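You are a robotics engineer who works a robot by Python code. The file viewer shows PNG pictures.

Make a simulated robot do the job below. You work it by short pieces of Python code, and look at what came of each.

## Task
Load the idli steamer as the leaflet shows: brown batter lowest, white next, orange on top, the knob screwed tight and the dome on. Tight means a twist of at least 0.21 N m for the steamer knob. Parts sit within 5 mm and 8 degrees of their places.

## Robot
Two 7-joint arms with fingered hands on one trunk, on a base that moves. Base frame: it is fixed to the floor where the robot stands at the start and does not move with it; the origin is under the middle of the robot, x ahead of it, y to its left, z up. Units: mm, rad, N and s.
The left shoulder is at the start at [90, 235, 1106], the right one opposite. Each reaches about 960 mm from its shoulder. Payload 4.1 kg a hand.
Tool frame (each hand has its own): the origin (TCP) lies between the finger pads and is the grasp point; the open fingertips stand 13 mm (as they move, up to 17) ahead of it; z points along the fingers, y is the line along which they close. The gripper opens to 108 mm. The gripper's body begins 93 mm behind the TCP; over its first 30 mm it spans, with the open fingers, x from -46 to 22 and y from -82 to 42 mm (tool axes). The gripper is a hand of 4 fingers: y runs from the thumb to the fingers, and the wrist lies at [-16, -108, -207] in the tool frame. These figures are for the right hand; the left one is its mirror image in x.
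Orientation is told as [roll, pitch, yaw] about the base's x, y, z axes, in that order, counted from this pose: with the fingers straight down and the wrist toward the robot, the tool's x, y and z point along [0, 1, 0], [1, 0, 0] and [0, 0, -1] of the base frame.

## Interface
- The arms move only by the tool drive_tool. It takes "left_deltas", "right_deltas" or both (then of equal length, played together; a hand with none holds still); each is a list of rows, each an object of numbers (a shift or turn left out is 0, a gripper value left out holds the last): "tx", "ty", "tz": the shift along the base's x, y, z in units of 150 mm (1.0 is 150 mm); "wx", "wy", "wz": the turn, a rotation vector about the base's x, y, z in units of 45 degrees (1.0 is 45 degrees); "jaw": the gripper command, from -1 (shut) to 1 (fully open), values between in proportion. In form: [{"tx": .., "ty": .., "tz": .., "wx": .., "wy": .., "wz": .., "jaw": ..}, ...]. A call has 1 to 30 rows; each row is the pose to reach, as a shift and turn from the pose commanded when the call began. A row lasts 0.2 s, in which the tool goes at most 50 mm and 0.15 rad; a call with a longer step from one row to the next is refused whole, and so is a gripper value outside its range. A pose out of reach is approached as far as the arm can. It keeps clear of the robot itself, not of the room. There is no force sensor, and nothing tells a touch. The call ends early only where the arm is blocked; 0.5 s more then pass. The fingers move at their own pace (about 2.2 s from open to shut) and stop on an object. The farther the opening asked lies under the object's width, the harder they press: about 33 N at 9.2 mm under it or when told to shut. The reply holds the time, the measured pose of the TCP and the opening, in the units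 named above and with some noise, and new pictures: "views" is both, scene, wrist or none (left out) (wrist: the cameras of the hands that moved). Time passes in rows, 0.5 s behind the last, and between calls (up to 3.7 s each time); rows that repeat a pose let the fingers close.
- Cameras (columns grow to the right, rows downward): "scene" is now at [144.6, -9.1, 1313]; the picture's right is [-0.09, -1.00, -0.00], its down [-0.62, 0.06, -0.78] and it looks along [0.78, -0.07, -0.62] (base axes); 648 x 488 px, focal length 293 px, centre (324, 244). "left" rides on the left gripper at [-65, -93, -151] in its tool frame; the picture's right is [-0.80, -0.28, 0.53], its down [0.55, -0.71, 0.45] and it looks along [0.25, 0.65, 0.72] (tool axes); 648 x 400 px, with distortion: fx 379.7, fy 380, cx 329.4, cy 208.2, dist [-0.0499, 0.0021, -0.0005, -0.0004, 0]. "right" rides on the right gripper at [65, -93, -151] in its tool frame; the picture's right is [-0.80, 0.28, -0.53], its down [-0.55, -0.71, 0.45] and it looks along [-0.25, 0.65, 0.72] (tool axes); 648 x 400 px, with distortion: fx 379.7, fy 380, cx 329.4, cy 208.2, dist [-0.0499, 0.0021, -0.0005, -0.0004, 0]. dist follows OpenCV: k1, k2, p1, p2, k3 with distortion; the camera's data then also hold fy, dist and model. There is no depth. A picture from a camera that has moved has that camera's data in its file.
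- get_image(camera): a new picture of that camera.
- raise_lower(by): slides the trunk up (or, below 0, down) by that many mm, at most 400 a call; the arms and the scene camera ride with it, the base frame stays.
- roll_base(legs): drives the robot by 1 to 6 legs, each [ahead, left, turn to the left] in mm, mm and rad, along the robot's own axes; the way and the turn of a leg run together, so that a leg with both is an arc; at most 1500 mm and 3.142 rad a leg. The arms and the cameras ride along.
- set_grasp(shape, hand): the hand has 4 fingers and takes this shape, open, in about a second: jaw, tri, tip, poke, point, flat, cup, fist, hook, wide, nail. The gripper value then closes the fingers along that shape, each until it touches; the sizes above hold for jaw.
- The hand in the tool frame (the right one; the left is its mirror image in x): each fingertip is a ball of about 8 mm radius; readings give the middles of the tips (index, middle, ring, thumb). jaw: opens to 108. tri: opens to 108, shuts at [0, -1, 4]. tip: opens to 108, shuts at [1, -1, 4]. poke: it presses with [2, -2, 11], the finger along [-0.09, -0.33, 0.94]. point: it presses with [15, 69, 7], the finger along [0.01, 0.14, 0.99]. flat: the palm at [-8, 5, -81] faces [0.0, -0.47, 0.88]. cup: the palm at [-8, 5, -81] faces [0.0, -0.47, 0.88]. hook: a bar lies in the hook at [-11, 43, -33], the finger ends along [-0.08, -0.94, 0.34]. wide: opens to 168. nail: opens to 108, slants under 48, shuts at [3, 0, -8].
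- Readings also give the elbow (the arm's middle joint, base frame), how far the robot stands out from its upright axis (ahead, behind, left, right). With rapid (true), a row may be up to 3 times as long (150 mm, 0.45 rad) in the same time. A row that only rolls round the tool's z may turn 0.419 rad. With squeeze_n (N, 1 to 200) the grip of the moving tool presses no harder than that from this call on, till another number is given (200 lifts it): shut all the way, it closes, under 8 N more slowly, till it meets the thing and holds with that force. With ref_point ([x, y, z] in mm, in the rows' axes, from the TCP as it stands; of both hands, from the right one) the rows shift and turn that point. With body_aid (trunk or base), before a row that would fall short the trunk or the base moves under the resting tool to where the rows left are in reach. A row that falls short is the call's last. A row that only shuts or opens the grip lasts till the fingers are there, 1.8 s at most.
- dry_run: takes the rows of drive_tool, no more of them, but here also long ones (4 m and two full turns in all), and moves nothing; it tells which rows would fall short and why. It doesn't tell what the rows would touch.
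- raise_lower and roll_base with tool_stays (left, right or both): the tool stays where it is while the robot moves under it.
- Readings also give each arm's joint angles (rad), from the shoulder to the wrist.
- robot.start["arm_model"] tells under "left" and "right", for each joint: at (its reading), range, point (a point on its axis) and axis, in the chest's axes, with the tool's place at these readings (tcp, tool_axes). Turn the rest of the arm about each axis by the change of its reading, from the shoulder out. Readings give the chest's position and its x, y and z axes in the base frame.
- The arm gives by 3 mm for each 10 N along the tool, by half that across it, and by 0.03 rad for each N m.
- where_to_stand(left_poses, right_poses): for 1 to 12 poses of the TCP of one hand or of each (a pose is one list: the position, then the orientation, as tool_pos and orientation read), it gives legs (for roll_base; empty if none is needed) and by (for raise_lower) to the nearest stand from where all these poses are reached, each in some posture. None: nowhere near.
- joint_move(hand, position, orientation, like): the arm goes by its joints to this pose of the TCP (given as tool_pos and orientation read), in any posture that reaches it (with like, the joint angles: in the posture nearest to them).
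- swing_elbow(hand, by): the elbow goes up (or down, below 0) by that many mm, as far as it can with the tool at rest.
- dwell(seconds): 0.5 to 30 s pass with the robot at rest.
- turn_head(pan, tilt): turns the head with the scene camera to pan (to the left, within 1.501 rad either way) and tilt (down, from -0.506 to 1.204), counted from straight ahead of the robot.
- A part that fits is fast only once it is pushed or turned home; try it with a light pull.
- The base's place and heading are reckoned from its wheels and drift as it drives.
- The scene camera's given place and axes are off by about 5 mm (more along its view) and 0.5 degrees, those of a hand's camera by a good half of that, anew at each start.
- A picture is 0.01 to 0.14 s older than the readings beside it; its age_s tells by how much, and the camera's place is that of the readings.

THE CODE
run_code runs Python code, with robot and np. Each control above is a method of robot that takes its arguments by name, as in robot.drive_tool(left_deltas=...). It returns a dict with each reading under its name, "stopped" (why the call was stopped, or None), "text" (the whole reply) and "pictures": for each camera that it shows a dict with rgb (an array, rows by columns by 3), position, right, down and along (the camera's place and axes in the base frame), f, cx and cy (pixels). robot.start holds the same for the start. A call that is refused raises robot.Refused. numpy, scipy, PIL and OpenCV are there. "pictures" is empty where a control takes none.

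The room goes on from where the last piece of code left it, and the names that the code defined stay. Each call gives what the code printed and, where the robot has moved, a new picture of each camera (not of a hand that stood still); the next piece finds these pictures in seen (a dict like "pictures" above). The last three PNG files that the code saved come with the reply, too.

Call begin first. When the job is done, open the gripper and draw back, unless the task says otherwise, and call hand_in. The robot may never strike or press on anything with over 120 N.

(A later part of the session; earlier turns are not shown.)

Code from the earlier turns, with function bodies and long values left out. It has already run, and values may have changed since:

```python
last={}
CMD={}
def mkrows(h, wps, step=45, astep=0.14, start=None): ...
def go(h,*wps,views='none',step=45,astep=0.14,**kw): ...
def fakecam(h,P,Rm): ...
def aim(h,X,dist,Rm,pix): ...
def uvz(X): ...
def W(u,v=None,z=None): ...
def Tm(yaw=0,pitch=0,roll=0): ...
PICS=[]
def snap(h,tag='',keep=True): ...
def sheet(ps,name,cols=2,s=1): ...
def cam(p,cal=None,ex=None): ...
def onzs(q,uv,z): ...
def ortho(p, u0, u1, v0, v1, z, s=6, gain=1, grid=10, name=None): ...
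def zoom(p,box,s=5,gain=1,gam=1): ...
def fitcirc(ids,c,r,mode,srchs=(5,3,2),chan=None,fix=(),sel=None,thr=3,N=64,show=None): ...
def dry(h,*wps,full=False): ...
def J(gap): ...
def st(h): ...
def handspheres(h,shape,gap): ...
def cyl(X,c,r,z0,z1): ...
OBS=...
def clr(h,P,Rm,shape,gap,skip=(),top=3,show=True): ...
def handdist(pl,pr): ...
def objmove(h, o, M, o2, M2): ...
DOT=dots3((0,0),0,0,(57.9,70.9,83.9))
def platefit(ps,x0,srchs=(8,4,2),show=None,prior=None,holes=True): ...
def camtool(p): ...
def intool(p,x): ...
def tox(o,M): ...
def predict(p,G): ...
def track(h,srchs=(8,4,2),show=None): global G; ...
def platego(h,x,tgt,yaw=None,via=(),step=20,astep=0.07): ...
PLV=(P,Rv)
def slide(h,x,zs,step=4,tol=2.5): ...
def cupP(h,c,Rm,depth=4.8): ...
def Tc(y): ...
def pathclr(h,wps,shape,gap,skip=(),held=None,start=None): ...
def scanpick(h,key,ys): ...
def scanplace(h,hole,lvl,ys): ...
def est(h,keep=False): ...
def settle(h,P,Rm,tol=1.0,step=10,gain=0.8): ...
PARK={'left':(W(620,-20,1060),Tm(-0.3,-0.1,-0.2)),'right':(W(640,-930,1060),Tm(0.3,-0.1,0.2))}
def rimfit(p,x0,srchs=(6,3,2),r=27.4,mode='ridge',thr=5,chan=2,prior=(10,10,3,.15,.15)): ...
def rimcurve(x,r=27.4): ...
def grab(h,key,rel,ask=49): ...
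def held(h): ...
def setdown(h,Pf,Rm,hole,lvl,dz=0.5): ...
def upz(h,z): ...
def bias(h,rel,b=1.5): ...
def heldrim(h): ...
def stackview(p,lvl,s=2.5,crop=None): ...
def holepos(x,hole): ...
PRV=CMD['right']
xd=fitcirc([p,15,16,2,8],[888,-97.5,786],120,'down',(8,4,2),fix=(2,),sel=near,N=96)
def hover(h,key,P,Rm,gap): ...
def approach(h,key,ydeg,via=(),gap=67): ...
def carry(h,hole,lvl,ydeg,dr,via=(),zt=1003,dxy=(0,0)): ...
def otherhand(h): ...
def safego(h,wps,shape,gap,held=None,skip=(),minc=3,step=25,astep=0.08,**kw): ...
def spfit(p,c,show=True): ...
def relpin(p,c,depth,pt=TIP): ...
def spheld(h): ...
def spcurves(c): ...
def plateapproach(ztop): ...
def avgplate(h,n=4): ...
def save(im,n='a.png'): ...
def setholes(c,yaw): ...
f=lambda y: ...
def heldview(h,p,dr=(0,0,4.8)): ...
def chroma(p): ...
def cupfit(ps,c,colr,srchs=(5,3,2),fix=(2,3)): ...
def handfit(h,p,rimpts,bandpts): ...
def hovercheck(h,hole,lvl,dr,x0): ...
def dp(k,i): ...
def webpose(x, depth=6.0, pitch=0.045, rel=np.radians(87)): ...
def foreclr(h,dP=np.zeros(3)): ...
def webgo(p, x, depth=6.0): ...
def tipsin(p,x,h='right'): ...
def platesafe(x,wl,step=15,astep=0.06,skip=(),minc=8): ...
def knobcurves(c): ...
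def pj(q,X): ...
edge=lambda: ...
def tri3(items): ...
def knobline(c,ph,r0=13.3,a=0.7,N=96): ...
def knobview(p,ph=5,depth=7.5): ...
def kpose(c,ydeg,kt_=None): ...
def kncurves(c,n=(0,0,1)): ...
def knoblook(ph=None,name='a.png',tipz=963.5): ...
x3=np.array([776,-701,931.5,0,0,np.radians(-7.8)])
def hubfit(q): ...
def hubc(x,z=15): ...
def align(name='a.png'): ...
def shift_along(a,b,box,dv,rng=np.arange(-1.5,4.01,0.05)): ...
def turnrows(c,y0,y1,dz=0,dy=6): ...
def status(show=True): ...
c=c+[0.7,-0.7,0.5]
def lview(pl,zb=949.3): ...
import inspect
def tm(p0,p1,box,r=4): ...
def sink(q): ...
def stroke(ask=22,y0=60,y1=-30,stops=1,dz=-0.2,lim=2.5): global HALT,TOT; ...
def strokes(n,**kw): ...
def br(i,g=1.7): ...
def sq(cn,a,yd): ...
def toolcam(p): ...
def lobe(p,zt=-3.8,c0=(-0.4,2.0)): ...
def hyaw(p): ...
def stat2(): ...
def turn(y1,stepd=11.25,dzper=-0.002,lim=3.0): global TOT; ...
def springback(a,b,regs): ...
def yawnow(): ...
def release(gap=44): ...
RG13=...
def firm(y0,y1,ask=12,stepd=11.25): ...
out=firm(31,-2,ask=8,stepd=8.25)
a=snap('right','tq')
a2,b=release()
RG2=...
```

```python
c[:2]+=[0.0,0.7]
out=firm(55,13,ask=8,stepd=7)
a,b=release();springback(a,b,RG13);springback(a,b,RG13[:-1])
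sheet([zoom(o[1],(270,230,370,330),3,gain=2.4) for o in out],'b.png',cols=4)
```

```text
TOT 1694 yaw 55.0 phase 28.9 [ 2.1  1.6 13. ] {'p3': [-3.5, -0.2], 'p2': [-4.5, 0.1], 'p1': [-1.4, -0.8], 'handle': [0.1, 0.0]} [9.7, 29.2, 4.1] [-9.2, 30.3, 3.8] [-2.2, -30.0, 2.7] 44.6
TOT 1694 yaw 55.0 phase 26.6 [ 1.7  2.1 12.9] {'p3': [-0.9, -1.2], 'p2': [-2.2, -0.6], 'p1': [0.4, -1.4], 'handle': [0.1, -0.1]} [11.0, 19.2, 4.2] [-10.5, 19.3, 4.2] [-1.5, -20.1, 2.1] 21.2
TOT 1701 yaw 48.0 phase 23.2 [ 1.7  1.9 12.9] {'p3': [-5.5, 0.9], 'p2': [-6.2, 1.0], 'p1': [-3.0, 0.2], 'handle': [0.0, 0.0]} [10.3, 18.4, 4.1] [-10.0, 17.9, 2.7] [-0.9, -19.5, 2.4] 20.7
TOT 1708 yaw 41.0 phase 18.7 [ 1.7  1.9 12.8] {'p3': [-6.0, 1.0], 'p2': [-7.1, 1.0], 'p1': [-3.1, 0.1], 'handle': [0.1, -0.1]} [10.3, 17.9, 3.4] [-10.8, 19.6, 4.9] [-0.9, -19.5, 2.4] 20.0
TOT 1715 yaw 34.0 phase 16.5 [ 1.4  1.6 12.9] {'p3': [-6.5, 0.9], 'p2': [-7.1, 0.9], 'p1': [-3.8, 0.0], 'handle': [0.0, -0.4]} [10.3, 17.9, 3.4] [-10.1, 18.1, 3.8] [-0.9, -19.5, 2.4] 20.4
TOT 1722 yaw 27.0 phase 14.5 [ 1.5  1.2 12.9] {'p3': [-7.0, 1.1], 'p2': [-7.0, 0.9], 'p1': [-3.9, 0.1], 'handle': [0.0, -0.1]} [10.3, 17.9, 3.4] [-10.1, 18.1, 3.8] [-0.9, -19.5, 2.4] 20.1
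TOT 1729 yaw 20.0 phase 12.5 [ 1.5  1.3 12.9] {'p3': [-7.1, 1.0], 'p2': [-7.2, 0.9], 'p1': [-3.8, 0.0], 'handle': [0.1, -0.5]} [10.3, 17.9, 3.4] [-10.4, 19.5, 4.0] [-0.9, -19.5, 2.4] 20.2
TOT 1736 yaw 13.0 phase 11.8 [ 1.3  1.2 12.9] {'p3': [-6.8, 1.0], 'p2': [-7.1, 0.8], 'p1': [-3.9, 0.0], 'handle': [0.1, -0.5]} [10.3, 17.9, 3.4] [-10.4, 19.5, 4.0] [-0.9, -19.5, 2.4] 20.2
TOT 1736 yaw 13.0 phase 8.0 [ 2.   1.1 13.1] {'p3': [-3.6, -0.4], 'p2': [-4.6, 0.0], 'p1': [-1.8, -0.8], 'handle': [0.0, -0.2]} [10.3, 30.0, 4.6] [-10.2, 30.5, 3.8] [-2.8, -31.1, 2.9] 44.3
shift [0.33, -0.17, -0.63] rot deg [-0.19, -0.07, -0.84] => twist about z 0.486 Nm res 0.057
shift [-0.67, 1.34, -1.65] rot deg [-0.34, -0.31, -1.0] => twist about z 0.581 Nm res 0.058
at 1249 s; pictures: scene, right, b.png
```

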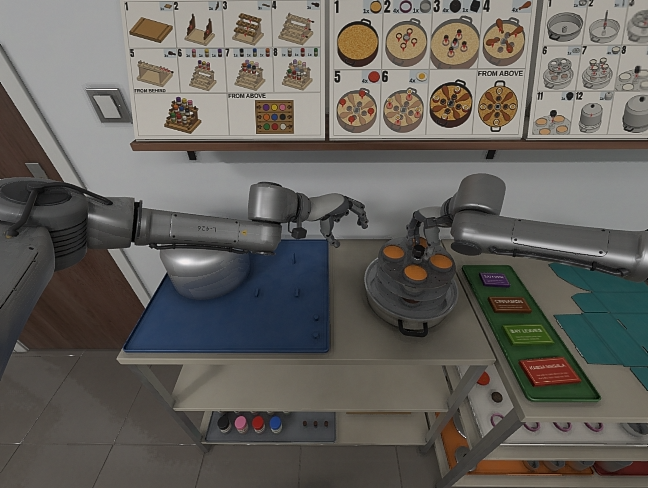

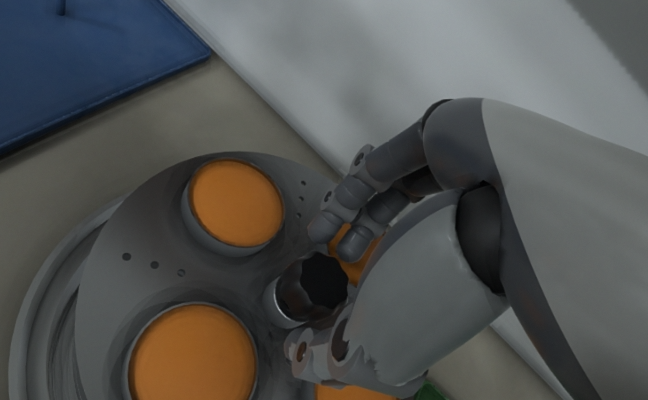

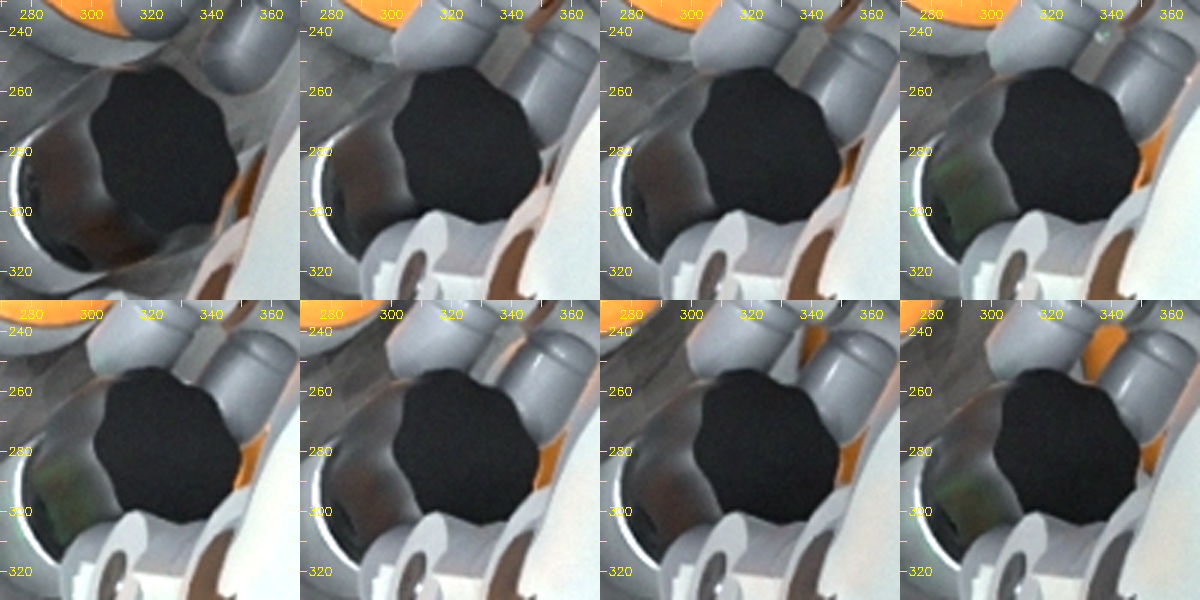

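```python
x3[5]=np.radians(-16.5)
pl=snap('left','knob');pr=snap('right','knob')
xx=platefit([pl],x3,(5,3,2),holes=False,prior=np.array([5,5,1,.01,.01,.05]));xx=platefit([pr],x3,(5,3,2),holes=True,prior=np.array([5,5,1,.01,.01,.05]))
print(DOT[:4])
def dotyaw(p,z,uv):
    X=onzs(cam(p),np.array(uv,float),z);d=X[:,:2]-xx[:2];return np.round(np.hypot(*d.T),1).tolist(),np.round(np.degrees(np.arctan2(d[:,1],d[:,0]))-135,1).tolist()
save(zoom(pl,(470,195,590,335),8,gain=1.8))
```

```text
plate [ 776.  -698.3  931.6] [ -1.4   0.9 -17.2] dots [9] edges [28] res 0.47
plate [ 776.2 -699.1  931.4] [ -1.2   0.5 -17.7] dots [6] edges [13] res 0.07
[[ 40.9  40.9   0. ]
 [ 50.1  50.1   0. ]
 [ 59.3  59.3   0. ]
 [-40.9  40.9   0. ]]
at 1249 s; pictures: a.png
```

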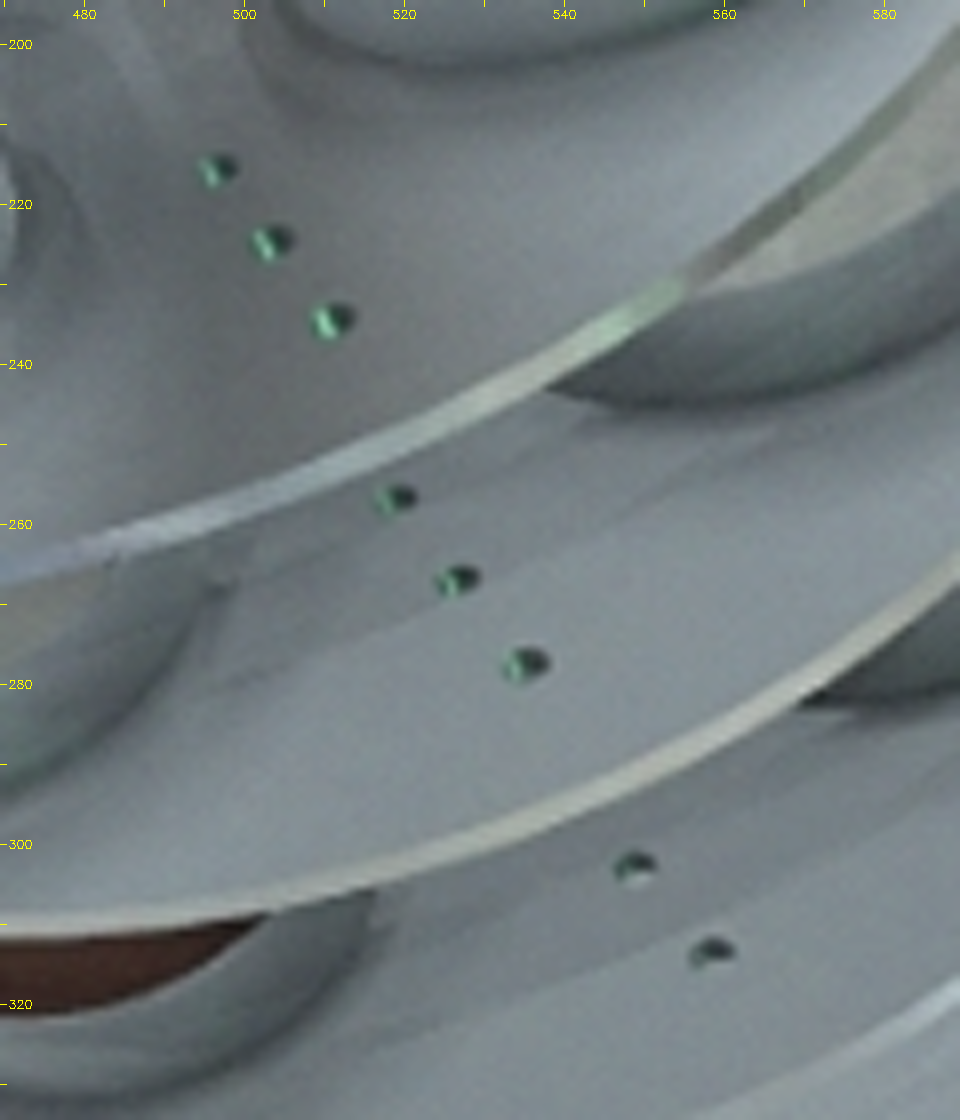

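```python
def dotyaw(p,z,uv,cen):
    X=onzs(cam(p),np.array(uv,float),z);d=X[:,:2]-cen;return np.round(np.hypot(*d.T),1).tolist(),np.round(np.degrees(np.arctan2(d[:,1],d[:,0]))-135,1).tolist()
print(dotyaw(pl,932.5,[(496.3,215.2),(503.2,224.2),(510.7,233.9)],(776,-699)))
print(dotyaw(pl,889,[(518.4,256.4),(526.2,266.6),(534.6,277.1)],(775.7,-699.5)))
print(dotyaw(pl,845,[(548.4,302.5),(557.9,313.2)],(775.3,-700)))
ps=snap('scene');S0=[p for p in PICS if p['h']=='scene']
sheet([ortho(S0[0],575,975,-900,-500,825,s=2,gain=2,grid=50),ortho(ps,575,975,-900,-500,825,s=2,gain=2,grid=50)],'a.png')
```

```text
([60.4, 73.2, 85.9], [-18.6, -18.4, -18.3])
([59.9, 73.1, 85.8], [-17.3, -17.2, -17.0])
([72.4, 85.1], [-14.4, -14.1])
at 1249 s; pictures: a.png
```

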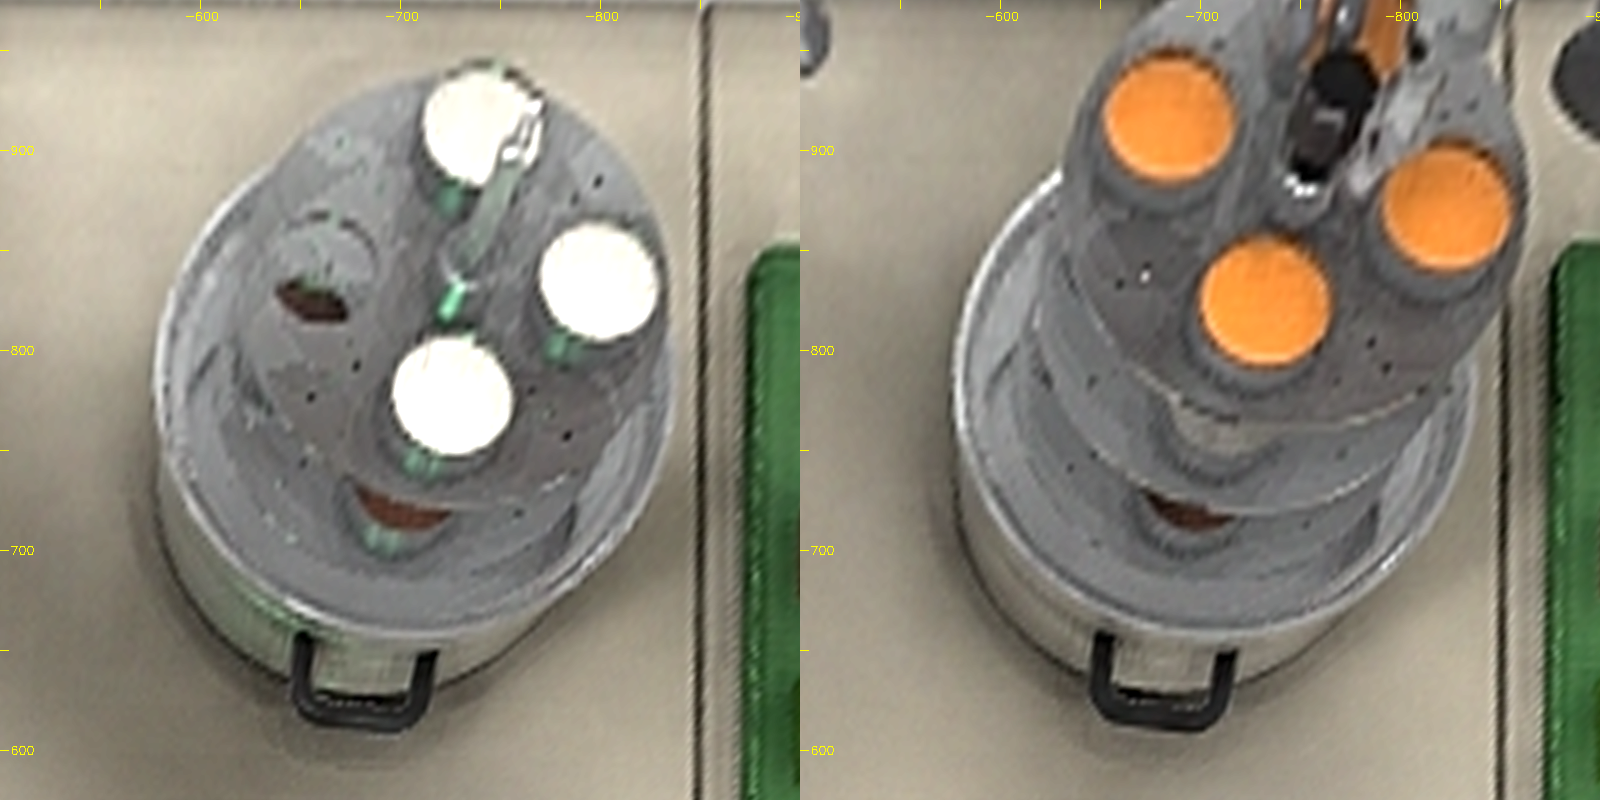

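```python
BX={'bg':(560,20,640,60),'p3':(490,208,520,241),'p2':(512,250,543,283),'p1':(542,296,566,320),'handle':(376,262,392,300)}
REF=pl
def stat3():
    pl=snap('left','knob');p=snap('right','knob');r={k:tm(REF,pl,b,r=16)[0] for k,b in BX.items() if k[0]=='p'}
    ph,x,rs=lobe(p);print('yaw %.1f phase %.1f'%(hyaw(p),ph),x.round(1),{k:v.round(1).tolist() for k,v in r.items()},last['right_finger_gap'])
    return pl,p,r
go('right',*turnrows(c,yawnow(),-10,0,7.5));o=stat3()
go('right',(None,None,J(22)));robot.dwell(seconds=0.5);o=stat3()
for y in (-7.5,-5):
    go('right',*turnrows(c,yawnow(),y,0,1.3));o=stat3()
save(zoom(o[0],(470,185,590,335),6,gain=1.8))
```

```text
yaw -10.0 phase 30.1 [ 2.7 -0.1 13.1] {'p3': [0.1, -0.1], 'p2': [0.0, -0.2], 'p1': [0.0, -0.1]} 44.6
yaw -10.0 phase 30.4 [ 3.1  0.2 13. ] {'p3': [0.0, 0.1], 'p2': [0.1, 0.1], 'p1': [0.1, 0.1]} 25.4
yaw -7.5 phase 31.4 [ 2.9  0.5 13.1] {'p3': [1.6, 0.0], 'p2': [1.6, 0.0], 'p1': [1.4, -0.1]} 26.4
yaw -5.0 phase 33.1 [ 3.   0.5 13.1] {'p3': [2.6, -0.2], 'p2': [2.6, -0.2], 'p1': [2.5, -0.6]} 24.0
at 1254 s; pictures: scene, right, a.png
```

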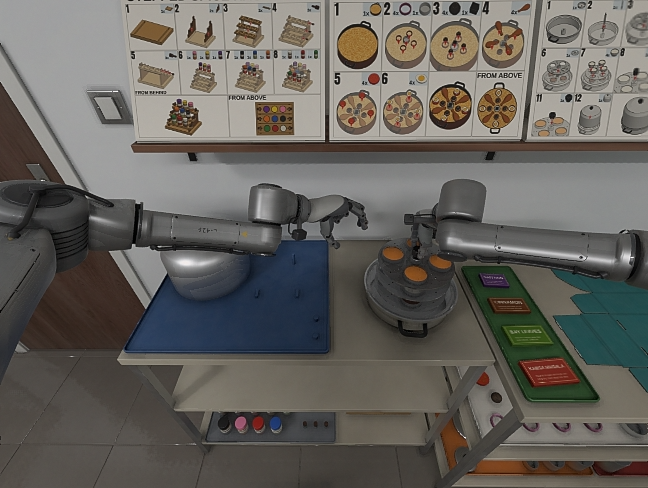

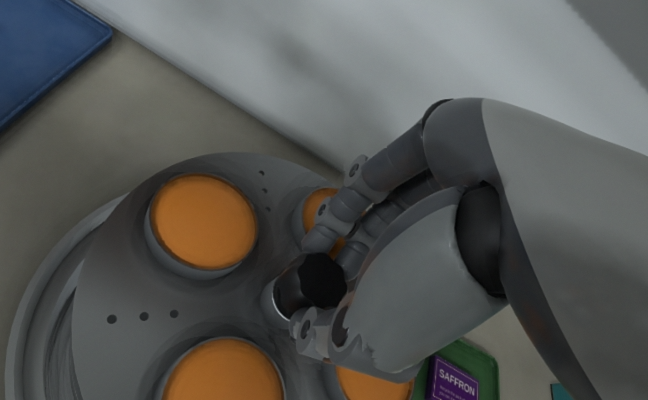

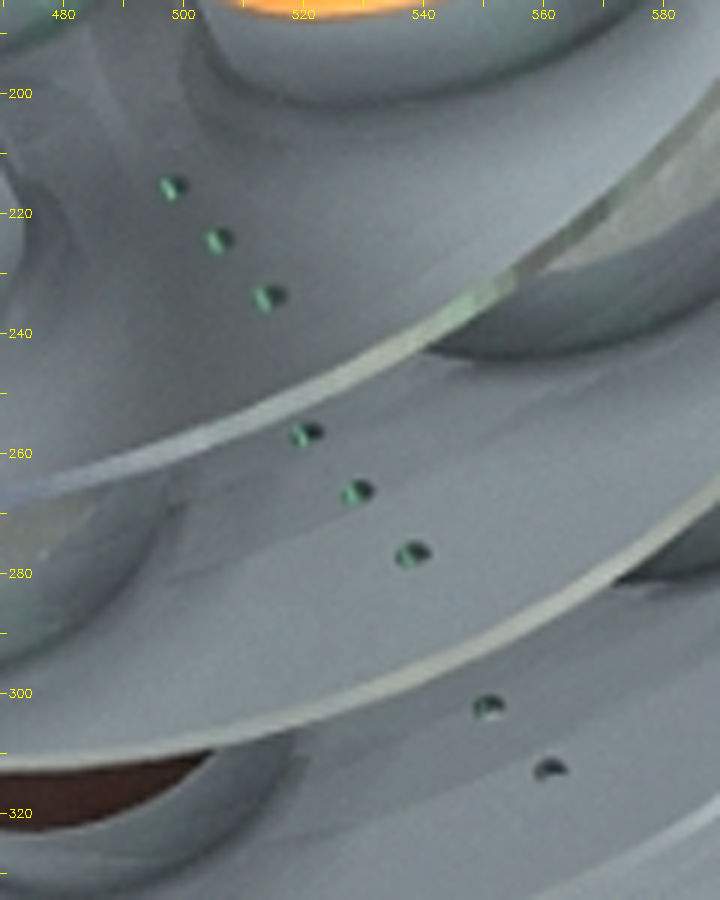

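```python
prev=2.6
for y in (-2.5,0,2.5,5):
    go('right',*turnrows(c,yawnow(),y,0,1.3));o=stat3();d=np.linalg.norm(o[2]['p2'])
    if d>11.5 or d-prev<0.7: break
    prev=d
save(zoom(o[0],(470,185,590,335),6,gain=1.8))
```

```text
yaw -2.5 phase 32.7 [ 3.2  0.2 13.2] {'p3': [10.9, -4.2], 'p2': [10.1, -3.4], 'p1': [8.6, -3.5]} 25.2
yaw -0.0 phase 34.1 [ 3.2  0.3 13.1] {'p3': [14.5, -4.9], 'p2': [13.2, -4.0], 'p1': [10.9, -4.2]} 24.2
at 1256 s; pictures: scene, right, a.png
```

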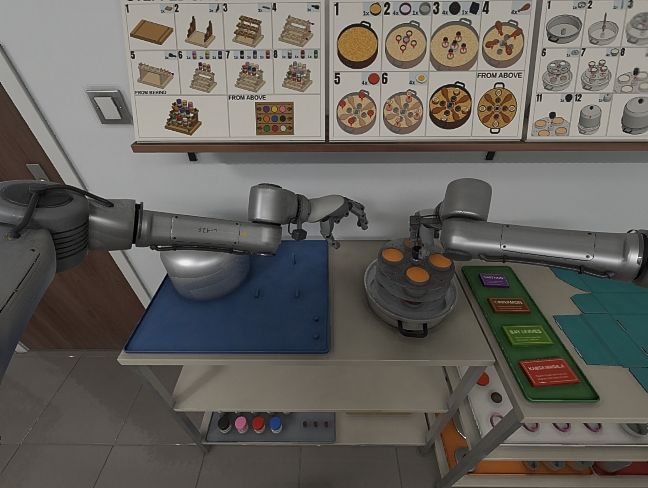

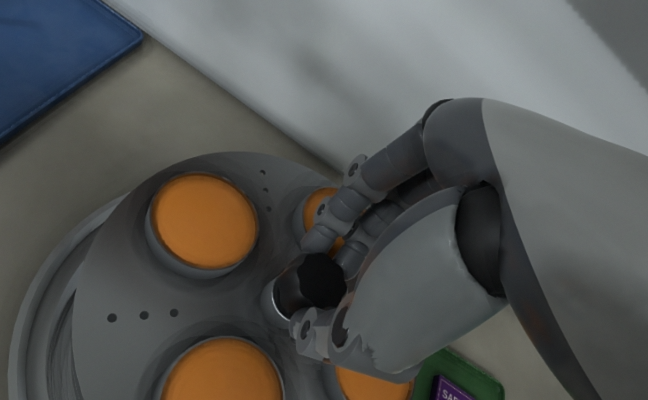

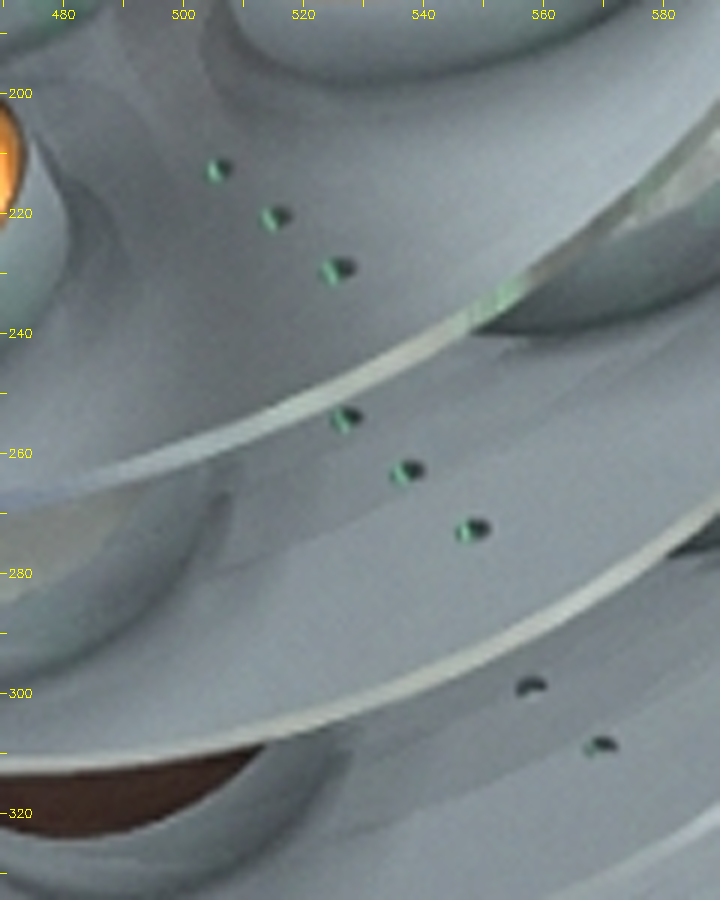

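```python
go('right',(None,None,J(50)));robot.dwell(seconds=0.5);o=stat3()
go('right',(CMD['right'][0]+[0,0,60],CMD['right'][1]),step=15)
pl=snap('left','knob');pr=snap('right','knob');x3[5]=np.radians(-11)
xx=platefit([pl],x3,(5,3,2),holes=False,prior=np.array([5,5,1,.01,.01,.05]));xx=platefit([pr],x3,(5,3,2),holes=True,prior=np.array([5,5,1,.01,.01,.05]))
save(zoom(pl,(370,100,648,400),4,gain=1.7))
print(OBS.keys()); print(xd,PARK,PLV,PRV)
```

```text
yaw -0.0 phase 33.8 [ 1.2  1.9 13. ] {'p3': [11.1, -6.2], 'p2': [9.9, -5.4], 'p1': [8.8, -5.0]} 48.9
plate [ 777.  -700.1  929.1] [  0.1  -0.  -11.6] dots [11] edges [34] res 0.18
plate [ 776.4 -698.7  931.3] [ -0.    0.1 -11.7] dots [5] edges [25] res 0.07
dict_keys(['phub', 'floor', 'wall', 'pot', 'boss', 'dome', 'shelf', 'rod', 'p1', 'c0F', 'c0R', 'c0N', 'c0L', 's1', 'p2', 'c1F', 'c1R', 'c1N', 'c1L', 's2', 'p3', 'c2F', 'c2R', 'c2N', 'c2L'])
[886.2 -94.5 786.  120. ] {'left': (array([ 650.7,   55.8, 1060. ]), array([[ 0. ,  1. ,  0.1],
       [ 1. , -0. , -0.1],
       [-0.1,  0.1, -1. ]])), 'right': (array([ 876.4, -711.7, 1060. ]), array([[-0.6,  0.8, -0. ],
       [ 0.8,  0.6,  0.2],
       [ 0.2,  0.1, -1. ]]))} (array([ 905.2, -280.9, 1006.7]), array([[ 0.7,  0.7,  0.3],
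       [ 0.7, -0.6, -0.4],
       [-0.1,  0.4, -0.9]])) (array([ 920.4, -661.8,  991.5]), array([[-0.7,  0.6,  0.2],
       [ 0.7,  0.6,  0.4],
       [ 0.1,  0.4, -0.9]]))
at 1259 s; pictures: scene, right, a.png
```

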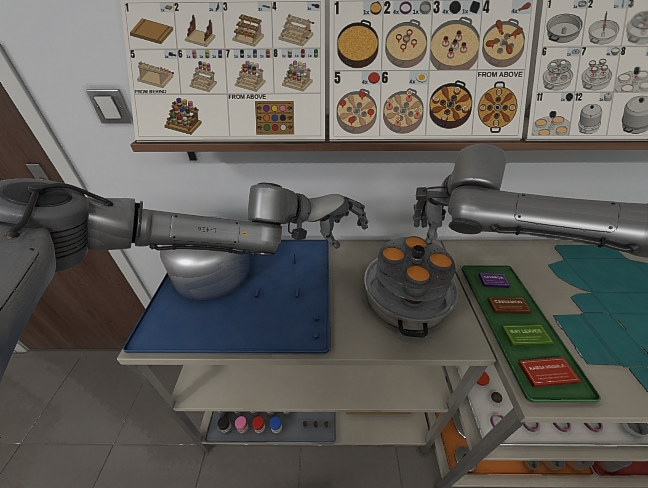

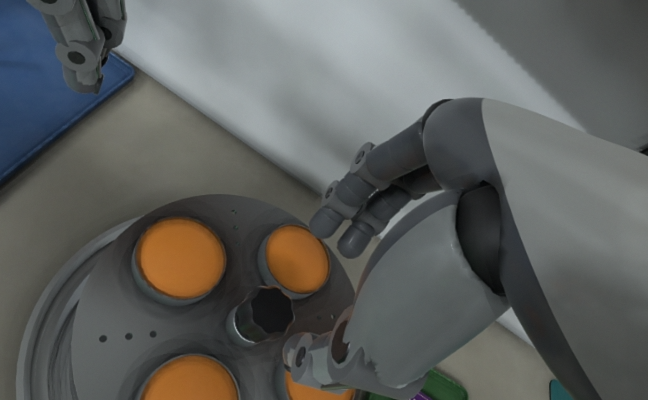

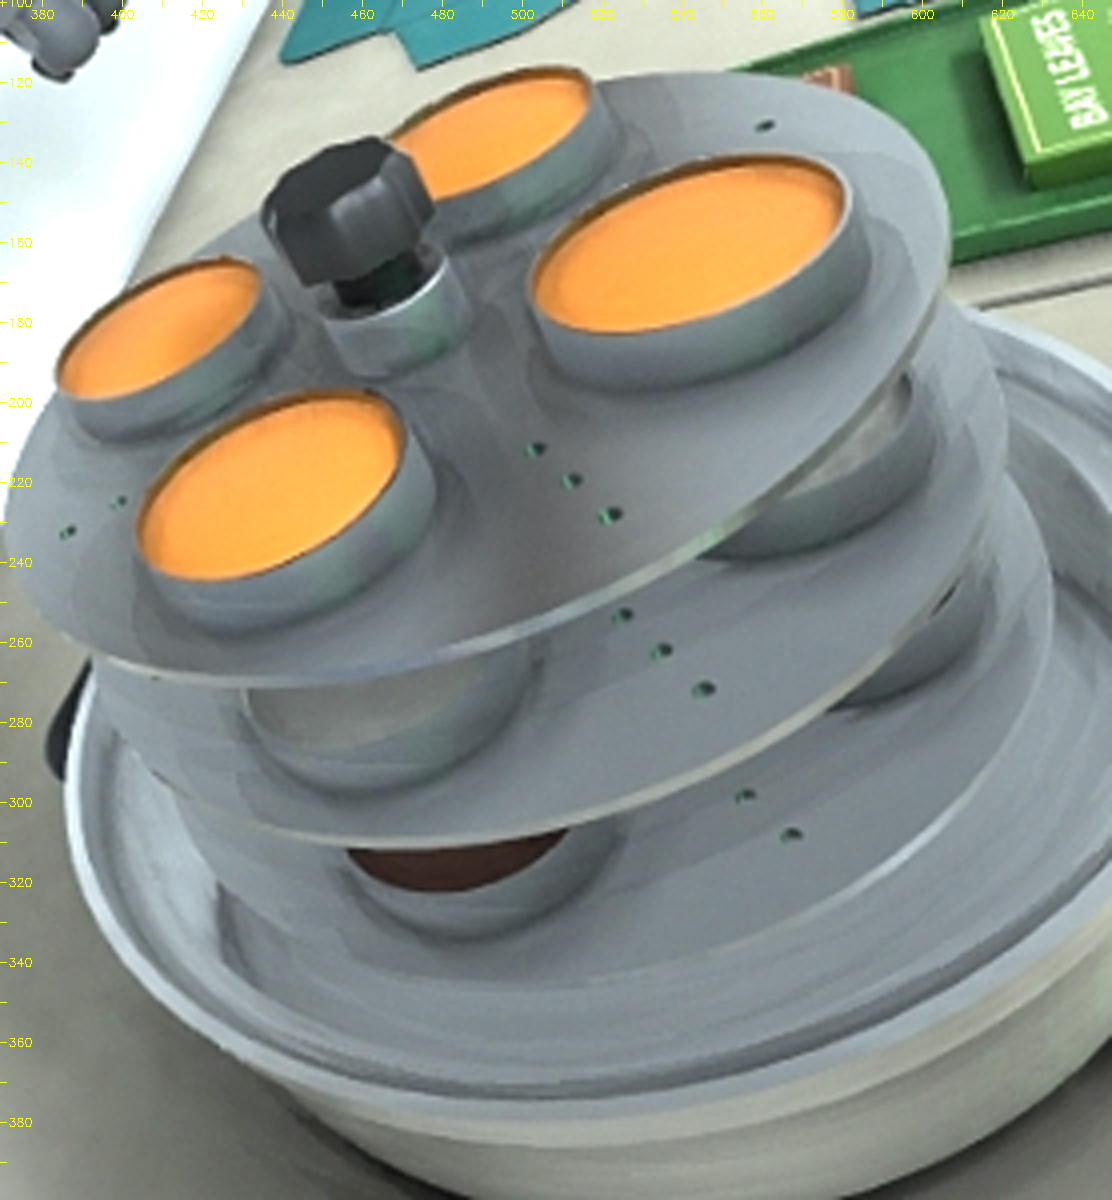

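```python
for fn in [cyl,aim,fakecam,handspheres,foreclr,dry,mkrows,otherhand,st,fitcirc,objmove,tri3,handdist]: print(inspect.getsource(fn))
OBS['knob']=cyl(776,-700,15,946,974) if True else None
print(uvz(PARK['right'][0]),uvz(PARK['left'][0]),uvz(PLV[0]),uvz(PRV[0]))
```

```text
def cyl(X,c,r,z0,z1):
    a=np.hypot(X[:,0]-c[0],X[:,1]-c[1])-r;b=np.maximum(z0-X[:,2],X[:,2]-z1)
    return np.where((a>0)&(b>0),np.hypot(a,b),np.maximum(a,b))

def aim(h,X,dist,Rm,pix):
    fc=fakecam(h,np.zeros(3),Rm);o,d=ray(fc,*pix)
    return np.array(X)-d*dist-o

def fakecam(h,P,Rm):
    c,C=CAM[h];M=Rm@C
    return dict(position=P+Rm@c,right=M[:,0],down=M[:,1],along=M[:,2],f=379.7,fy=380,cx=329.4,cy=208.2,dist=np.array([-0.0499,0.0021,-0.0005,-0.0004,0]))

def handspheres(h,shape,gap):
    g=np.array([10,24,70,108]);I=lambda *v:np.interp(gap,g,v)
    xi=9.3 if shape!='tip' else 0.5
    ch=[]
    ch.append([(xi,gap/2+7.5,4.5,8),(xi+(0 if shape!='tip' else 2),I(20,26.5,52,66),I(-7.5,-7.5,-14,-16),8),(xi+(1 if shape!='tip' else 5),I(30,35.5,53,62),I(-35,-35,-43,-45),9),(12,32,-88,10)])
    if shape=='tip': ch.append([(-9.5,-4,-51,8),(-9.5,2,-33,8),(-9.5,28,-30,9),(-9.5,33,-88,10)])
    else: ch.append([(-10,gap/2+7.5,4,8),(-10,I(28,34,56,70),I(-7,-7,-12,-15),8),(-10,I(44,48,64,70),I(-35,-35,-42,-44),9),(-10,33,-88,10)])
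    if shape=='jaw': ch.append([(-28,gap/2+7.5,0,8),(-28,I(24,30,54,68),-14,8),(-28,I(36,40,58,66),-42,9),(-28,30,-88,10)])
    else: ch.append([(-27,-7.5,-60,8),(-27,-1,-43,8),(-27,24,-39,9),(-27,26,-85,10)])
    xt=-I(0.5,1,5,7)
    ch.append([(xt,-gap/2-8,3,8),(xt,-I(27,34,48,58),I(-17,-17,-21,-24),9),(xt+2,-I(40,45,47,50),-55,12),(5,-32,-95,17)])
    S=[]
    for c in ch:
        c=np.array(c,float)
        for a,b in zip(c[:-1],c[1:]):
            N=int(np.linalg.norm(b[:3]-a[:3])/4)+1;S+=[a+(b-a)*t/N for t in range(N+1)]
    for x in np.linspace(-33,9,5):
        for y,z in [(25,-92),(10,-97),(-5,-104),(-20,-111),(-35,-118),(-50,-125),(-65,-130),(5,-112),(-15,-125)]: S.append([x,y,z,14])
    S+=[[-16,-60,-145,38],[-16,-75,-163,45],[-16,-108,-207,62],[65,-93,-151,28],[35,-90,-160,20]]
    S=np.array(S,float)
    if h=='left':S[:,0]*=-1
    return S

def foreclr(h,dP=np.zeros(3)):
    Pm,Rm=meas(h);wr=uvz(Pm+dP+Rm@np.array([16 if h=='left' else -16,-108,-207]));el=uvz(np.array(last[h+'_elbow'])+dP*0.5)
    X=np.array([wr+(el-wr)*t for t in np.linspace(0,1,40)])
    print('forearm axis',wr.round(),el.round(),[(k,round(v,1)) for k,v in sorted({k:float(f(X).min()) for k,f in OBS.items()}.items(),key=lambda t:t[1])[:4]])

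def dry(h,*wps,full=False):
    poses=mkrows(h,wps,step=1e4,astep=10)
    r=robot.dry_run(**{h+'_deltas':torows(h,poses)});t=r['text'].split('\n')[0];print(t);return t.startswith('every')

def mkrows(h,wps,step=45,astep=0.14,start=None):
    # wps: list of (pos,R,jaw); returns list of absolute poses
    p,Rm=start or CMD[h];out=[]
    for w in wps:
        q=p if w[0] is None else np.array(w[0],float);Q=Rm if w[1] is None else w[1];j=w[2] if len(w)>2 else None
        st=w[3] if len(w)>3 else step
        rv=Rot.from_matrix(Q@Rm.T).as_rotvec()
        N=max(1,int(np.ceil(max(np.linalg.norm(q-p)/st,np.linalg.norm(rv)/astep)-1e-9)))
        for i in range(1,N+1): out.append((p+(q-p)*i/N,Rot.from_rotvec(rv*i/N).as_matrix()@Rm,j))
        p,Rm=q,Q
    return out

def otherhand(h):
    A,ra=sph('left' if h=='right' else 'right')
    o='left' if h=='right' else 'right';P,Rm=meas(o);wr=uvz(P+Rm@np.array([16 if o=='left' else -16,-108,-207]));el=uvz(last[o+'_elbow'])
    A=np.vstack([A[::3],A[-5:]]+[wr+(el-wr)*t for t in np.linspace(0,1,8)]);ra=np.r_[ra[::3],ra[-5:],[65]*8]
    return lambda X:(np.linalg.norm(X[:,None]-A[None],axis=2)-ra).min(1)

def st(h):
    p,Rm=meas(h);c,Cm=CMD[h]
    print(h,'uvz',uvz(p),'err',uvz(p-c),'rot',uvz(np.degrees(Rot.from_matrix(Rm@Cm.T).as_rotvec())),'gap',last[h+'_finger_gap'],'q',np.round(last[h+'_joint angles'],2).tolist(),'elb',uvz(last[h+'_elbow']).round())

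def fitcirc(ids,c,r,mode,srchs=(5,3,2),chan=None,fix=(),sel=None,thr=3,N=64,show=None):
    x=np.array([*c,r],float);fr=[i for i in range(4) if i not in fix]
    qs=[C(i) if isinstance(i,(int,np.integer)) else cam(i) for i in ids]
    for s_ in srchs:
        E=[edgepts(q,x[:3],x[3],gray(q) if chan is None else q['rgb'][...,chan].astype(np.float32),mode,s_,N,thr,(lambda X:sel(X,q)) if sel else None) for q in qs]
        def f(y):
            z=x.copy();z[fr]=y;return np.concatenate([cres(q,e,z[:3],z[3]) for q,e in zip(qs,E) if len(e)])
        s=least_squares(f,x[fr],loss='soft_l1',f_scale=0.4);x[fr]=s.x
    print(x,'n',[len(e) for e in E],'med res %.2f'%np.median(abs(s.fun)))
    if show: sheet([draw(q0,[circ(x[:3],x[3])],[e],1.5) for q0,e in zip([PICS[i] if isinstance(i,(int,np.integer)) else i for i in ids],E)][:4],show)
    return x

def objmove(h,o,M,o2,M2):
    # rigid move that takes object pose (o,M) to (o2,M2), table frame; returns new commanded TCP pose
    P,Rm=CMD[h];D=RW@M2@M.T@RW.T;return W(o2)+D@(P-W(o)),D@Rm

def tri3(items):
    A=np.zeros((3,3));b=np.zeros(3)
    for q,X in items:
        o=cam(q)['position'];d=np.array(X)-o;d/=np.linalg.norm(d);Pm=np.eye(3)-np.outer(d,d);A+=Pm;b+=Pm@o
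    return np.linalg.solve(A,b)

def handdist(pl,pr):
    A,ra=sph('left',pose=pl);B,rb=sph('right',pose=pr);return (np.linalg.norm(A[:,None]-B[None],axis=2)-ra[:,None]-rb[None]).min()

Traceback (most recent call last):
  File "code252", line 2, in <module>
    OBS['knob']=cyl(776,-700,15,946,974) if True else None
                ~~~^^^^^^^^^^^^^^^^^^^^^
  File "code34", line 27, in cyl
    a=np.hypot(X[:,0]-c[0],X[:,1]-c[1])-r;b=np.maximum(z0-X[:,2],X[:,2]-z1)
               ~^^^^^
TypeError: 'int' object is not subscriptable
at 1259 s; pictures: none, as the robot has not moved
```

```python
OBS['knob']=lambda X:cyl(X,(776,-700),15,946,974)
print(uvz(PARK['right'][0]),uvz(PARK['left'][0]),uvz(PLV[0]),uvz(PRV[0]))
st('left');st('right');print(last['chest position'],uvz(last['chest position']),last['trunk travel left (down, up)'])
safego('right',[PARK['right']],'tri',50)
safego('left',[(W(680,-400,1080),Tm(-0.5,-0.2)),PARK['left']],'tri',66)
st('left');st('right')
```

```text
[ 640. -930. 1060.] [ 640. -130. 1060.] [ 789.2 -524.8 1006.7] [ 696.3 -894.6  991.5]
left uvz [ 791.2 -522.5 1006.8] err [2.  2.3 0.1] rot [-0.2 -0.3  0.1] gap 65.7 q [1.41, 0.74, -1.66, 1.6, 0.54, -0.06, 1.12] elb [ 521.  -77. 1232.]
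right uvz [ 774.7 -702.6 1027.7] err [ 2.9 -0.2  0.9] rot [ 0.2  0.1 -0.1] gap 49.1 q [1.24, 1.13, -1.28, 1.96, 0.91, -1.16, 1.25] elb [ 430. -970. 1249.]
[205.1, -417.2, 1234.8] [  79.1 -458.1 1234.8] [-740.0, 200.0]
path clr [('knob', 42.4), ('rod', 55.4), ('p3', 69.9)]
every row is in reach
path clr [('shelf', 86.6), ('c2L', 92.0), ('p3', 96.5)]
every row is in reach
left uvz [ 641.5 -128.7 1061. ] err [1.5 1.3 1. ] rot [ 0.  -0.4 -0.2] gap 65.7 q [1.43, 1.71, -1.7, 2.32, 0.92, -0.54, 1.06] elb [ 256.  139. 1355.]
right uvz [ 643.6 -929.4 1064.1] err [3.6 0.6 4.1] rot [ 0.3  0.3 -0.4] gap 49.1 q [1.01, 1.81, -1.18, 1.99, 1.91, -0.54, 0.08] elb [  208. -1064.  1347.]
at 1266 s; pictures: scene, right, left
```

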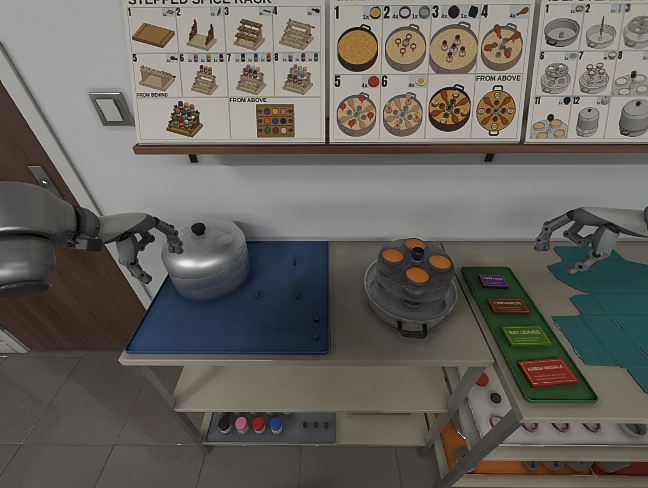

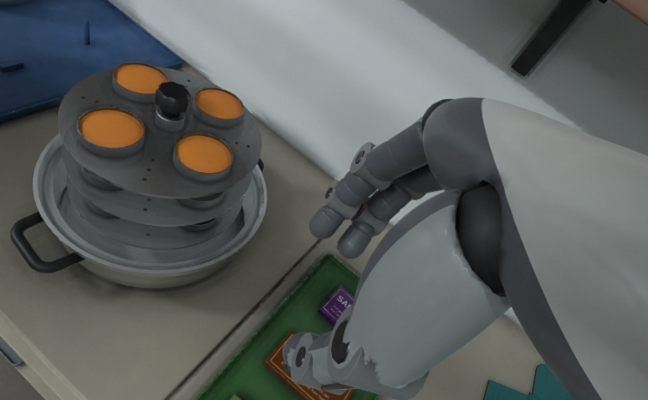

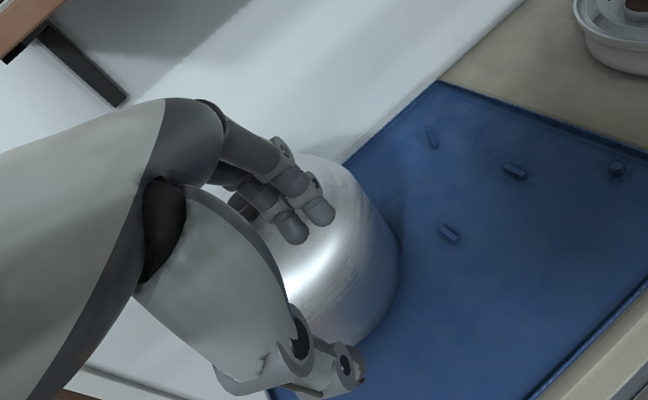

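```python
DK=np.array([888,-97.5,960.])
cands=[(Tm(0.45,-0.62),230,(470,130)),(Tm(1.0,-0.45),330,(490,130)),(Tm(0.5,-0.1),250,(480,170))]
for Rm,d,px in cands:
    P=aim('left',W(DK),d,Rm,px);print(uvz(P),uvz(fakecam('left',P,Rm)['position']));clr('left',P,Rm,'tri',66);dry('left',(P,Rm))
```

```text
[792.2 -32.9 947.6] [ 674.6 -162.  1016.5]
[('dome', 6.5), ('floor', 127.8), ('shelf', 170.2)]
every row is in reach
[ 703.3 -150.1 1005.3] [ 678.1 -309.8 1100.6]
[('dome', 83.4), ('shelf', 164.7), ('floor', 191.2)]
every row is in reach
[ 795.1  -40.6 1009. ] [ 732.9 -148.7 1149.3]
[('dome', 60.4), ('shelf', 84.0), ('wall', 174.7)]
every row is in reach
at 1266 s; pictures: scene
```

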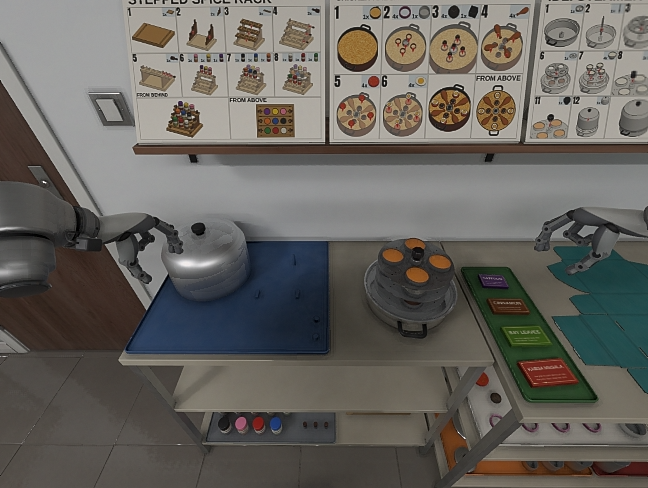

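```python
cands=[(Tm(1.0,-0.45),330,(490,130)),(Tm(0.5,-0.1),250,(480,170)),(Tm(0.45,-0.65),285,(470,130))]
DV=[]
for Rm,d,px in cands:
    P=aim('left',W(DK),d,Rm,px);safego('left',[(P,Rm)],'tri',66,minc=20);DV.append(snap('left','dome'))
sheet([np.clip(q['rgb']*1.3,0,255).astype(np.uint8) for q in DV],'a.png',cols=2,s=1.5)
sheet([zoom(q,(px[0]-45,px[1]-45,px[0]+45,px[1]+45),7,gain=1.5,gam=0.7) for q,(_,_,px) in zip(DV,cands)],'b.png',cols=3)
```

```text
path clr [('dome', 83.4), ('shelf', 164.6), ('floor', 191.2)]
every row is in reach
path clr [('dome', 59.9), ('shelf', 84.0), ('wall', 174.7)]
every row is in reach
path clr [('dome', 35.7), ('shelf', 97.8), ('floor', 137.1)]
every row is in reach
at 1274 s; pictures: scene, left, a.png, b.png
```

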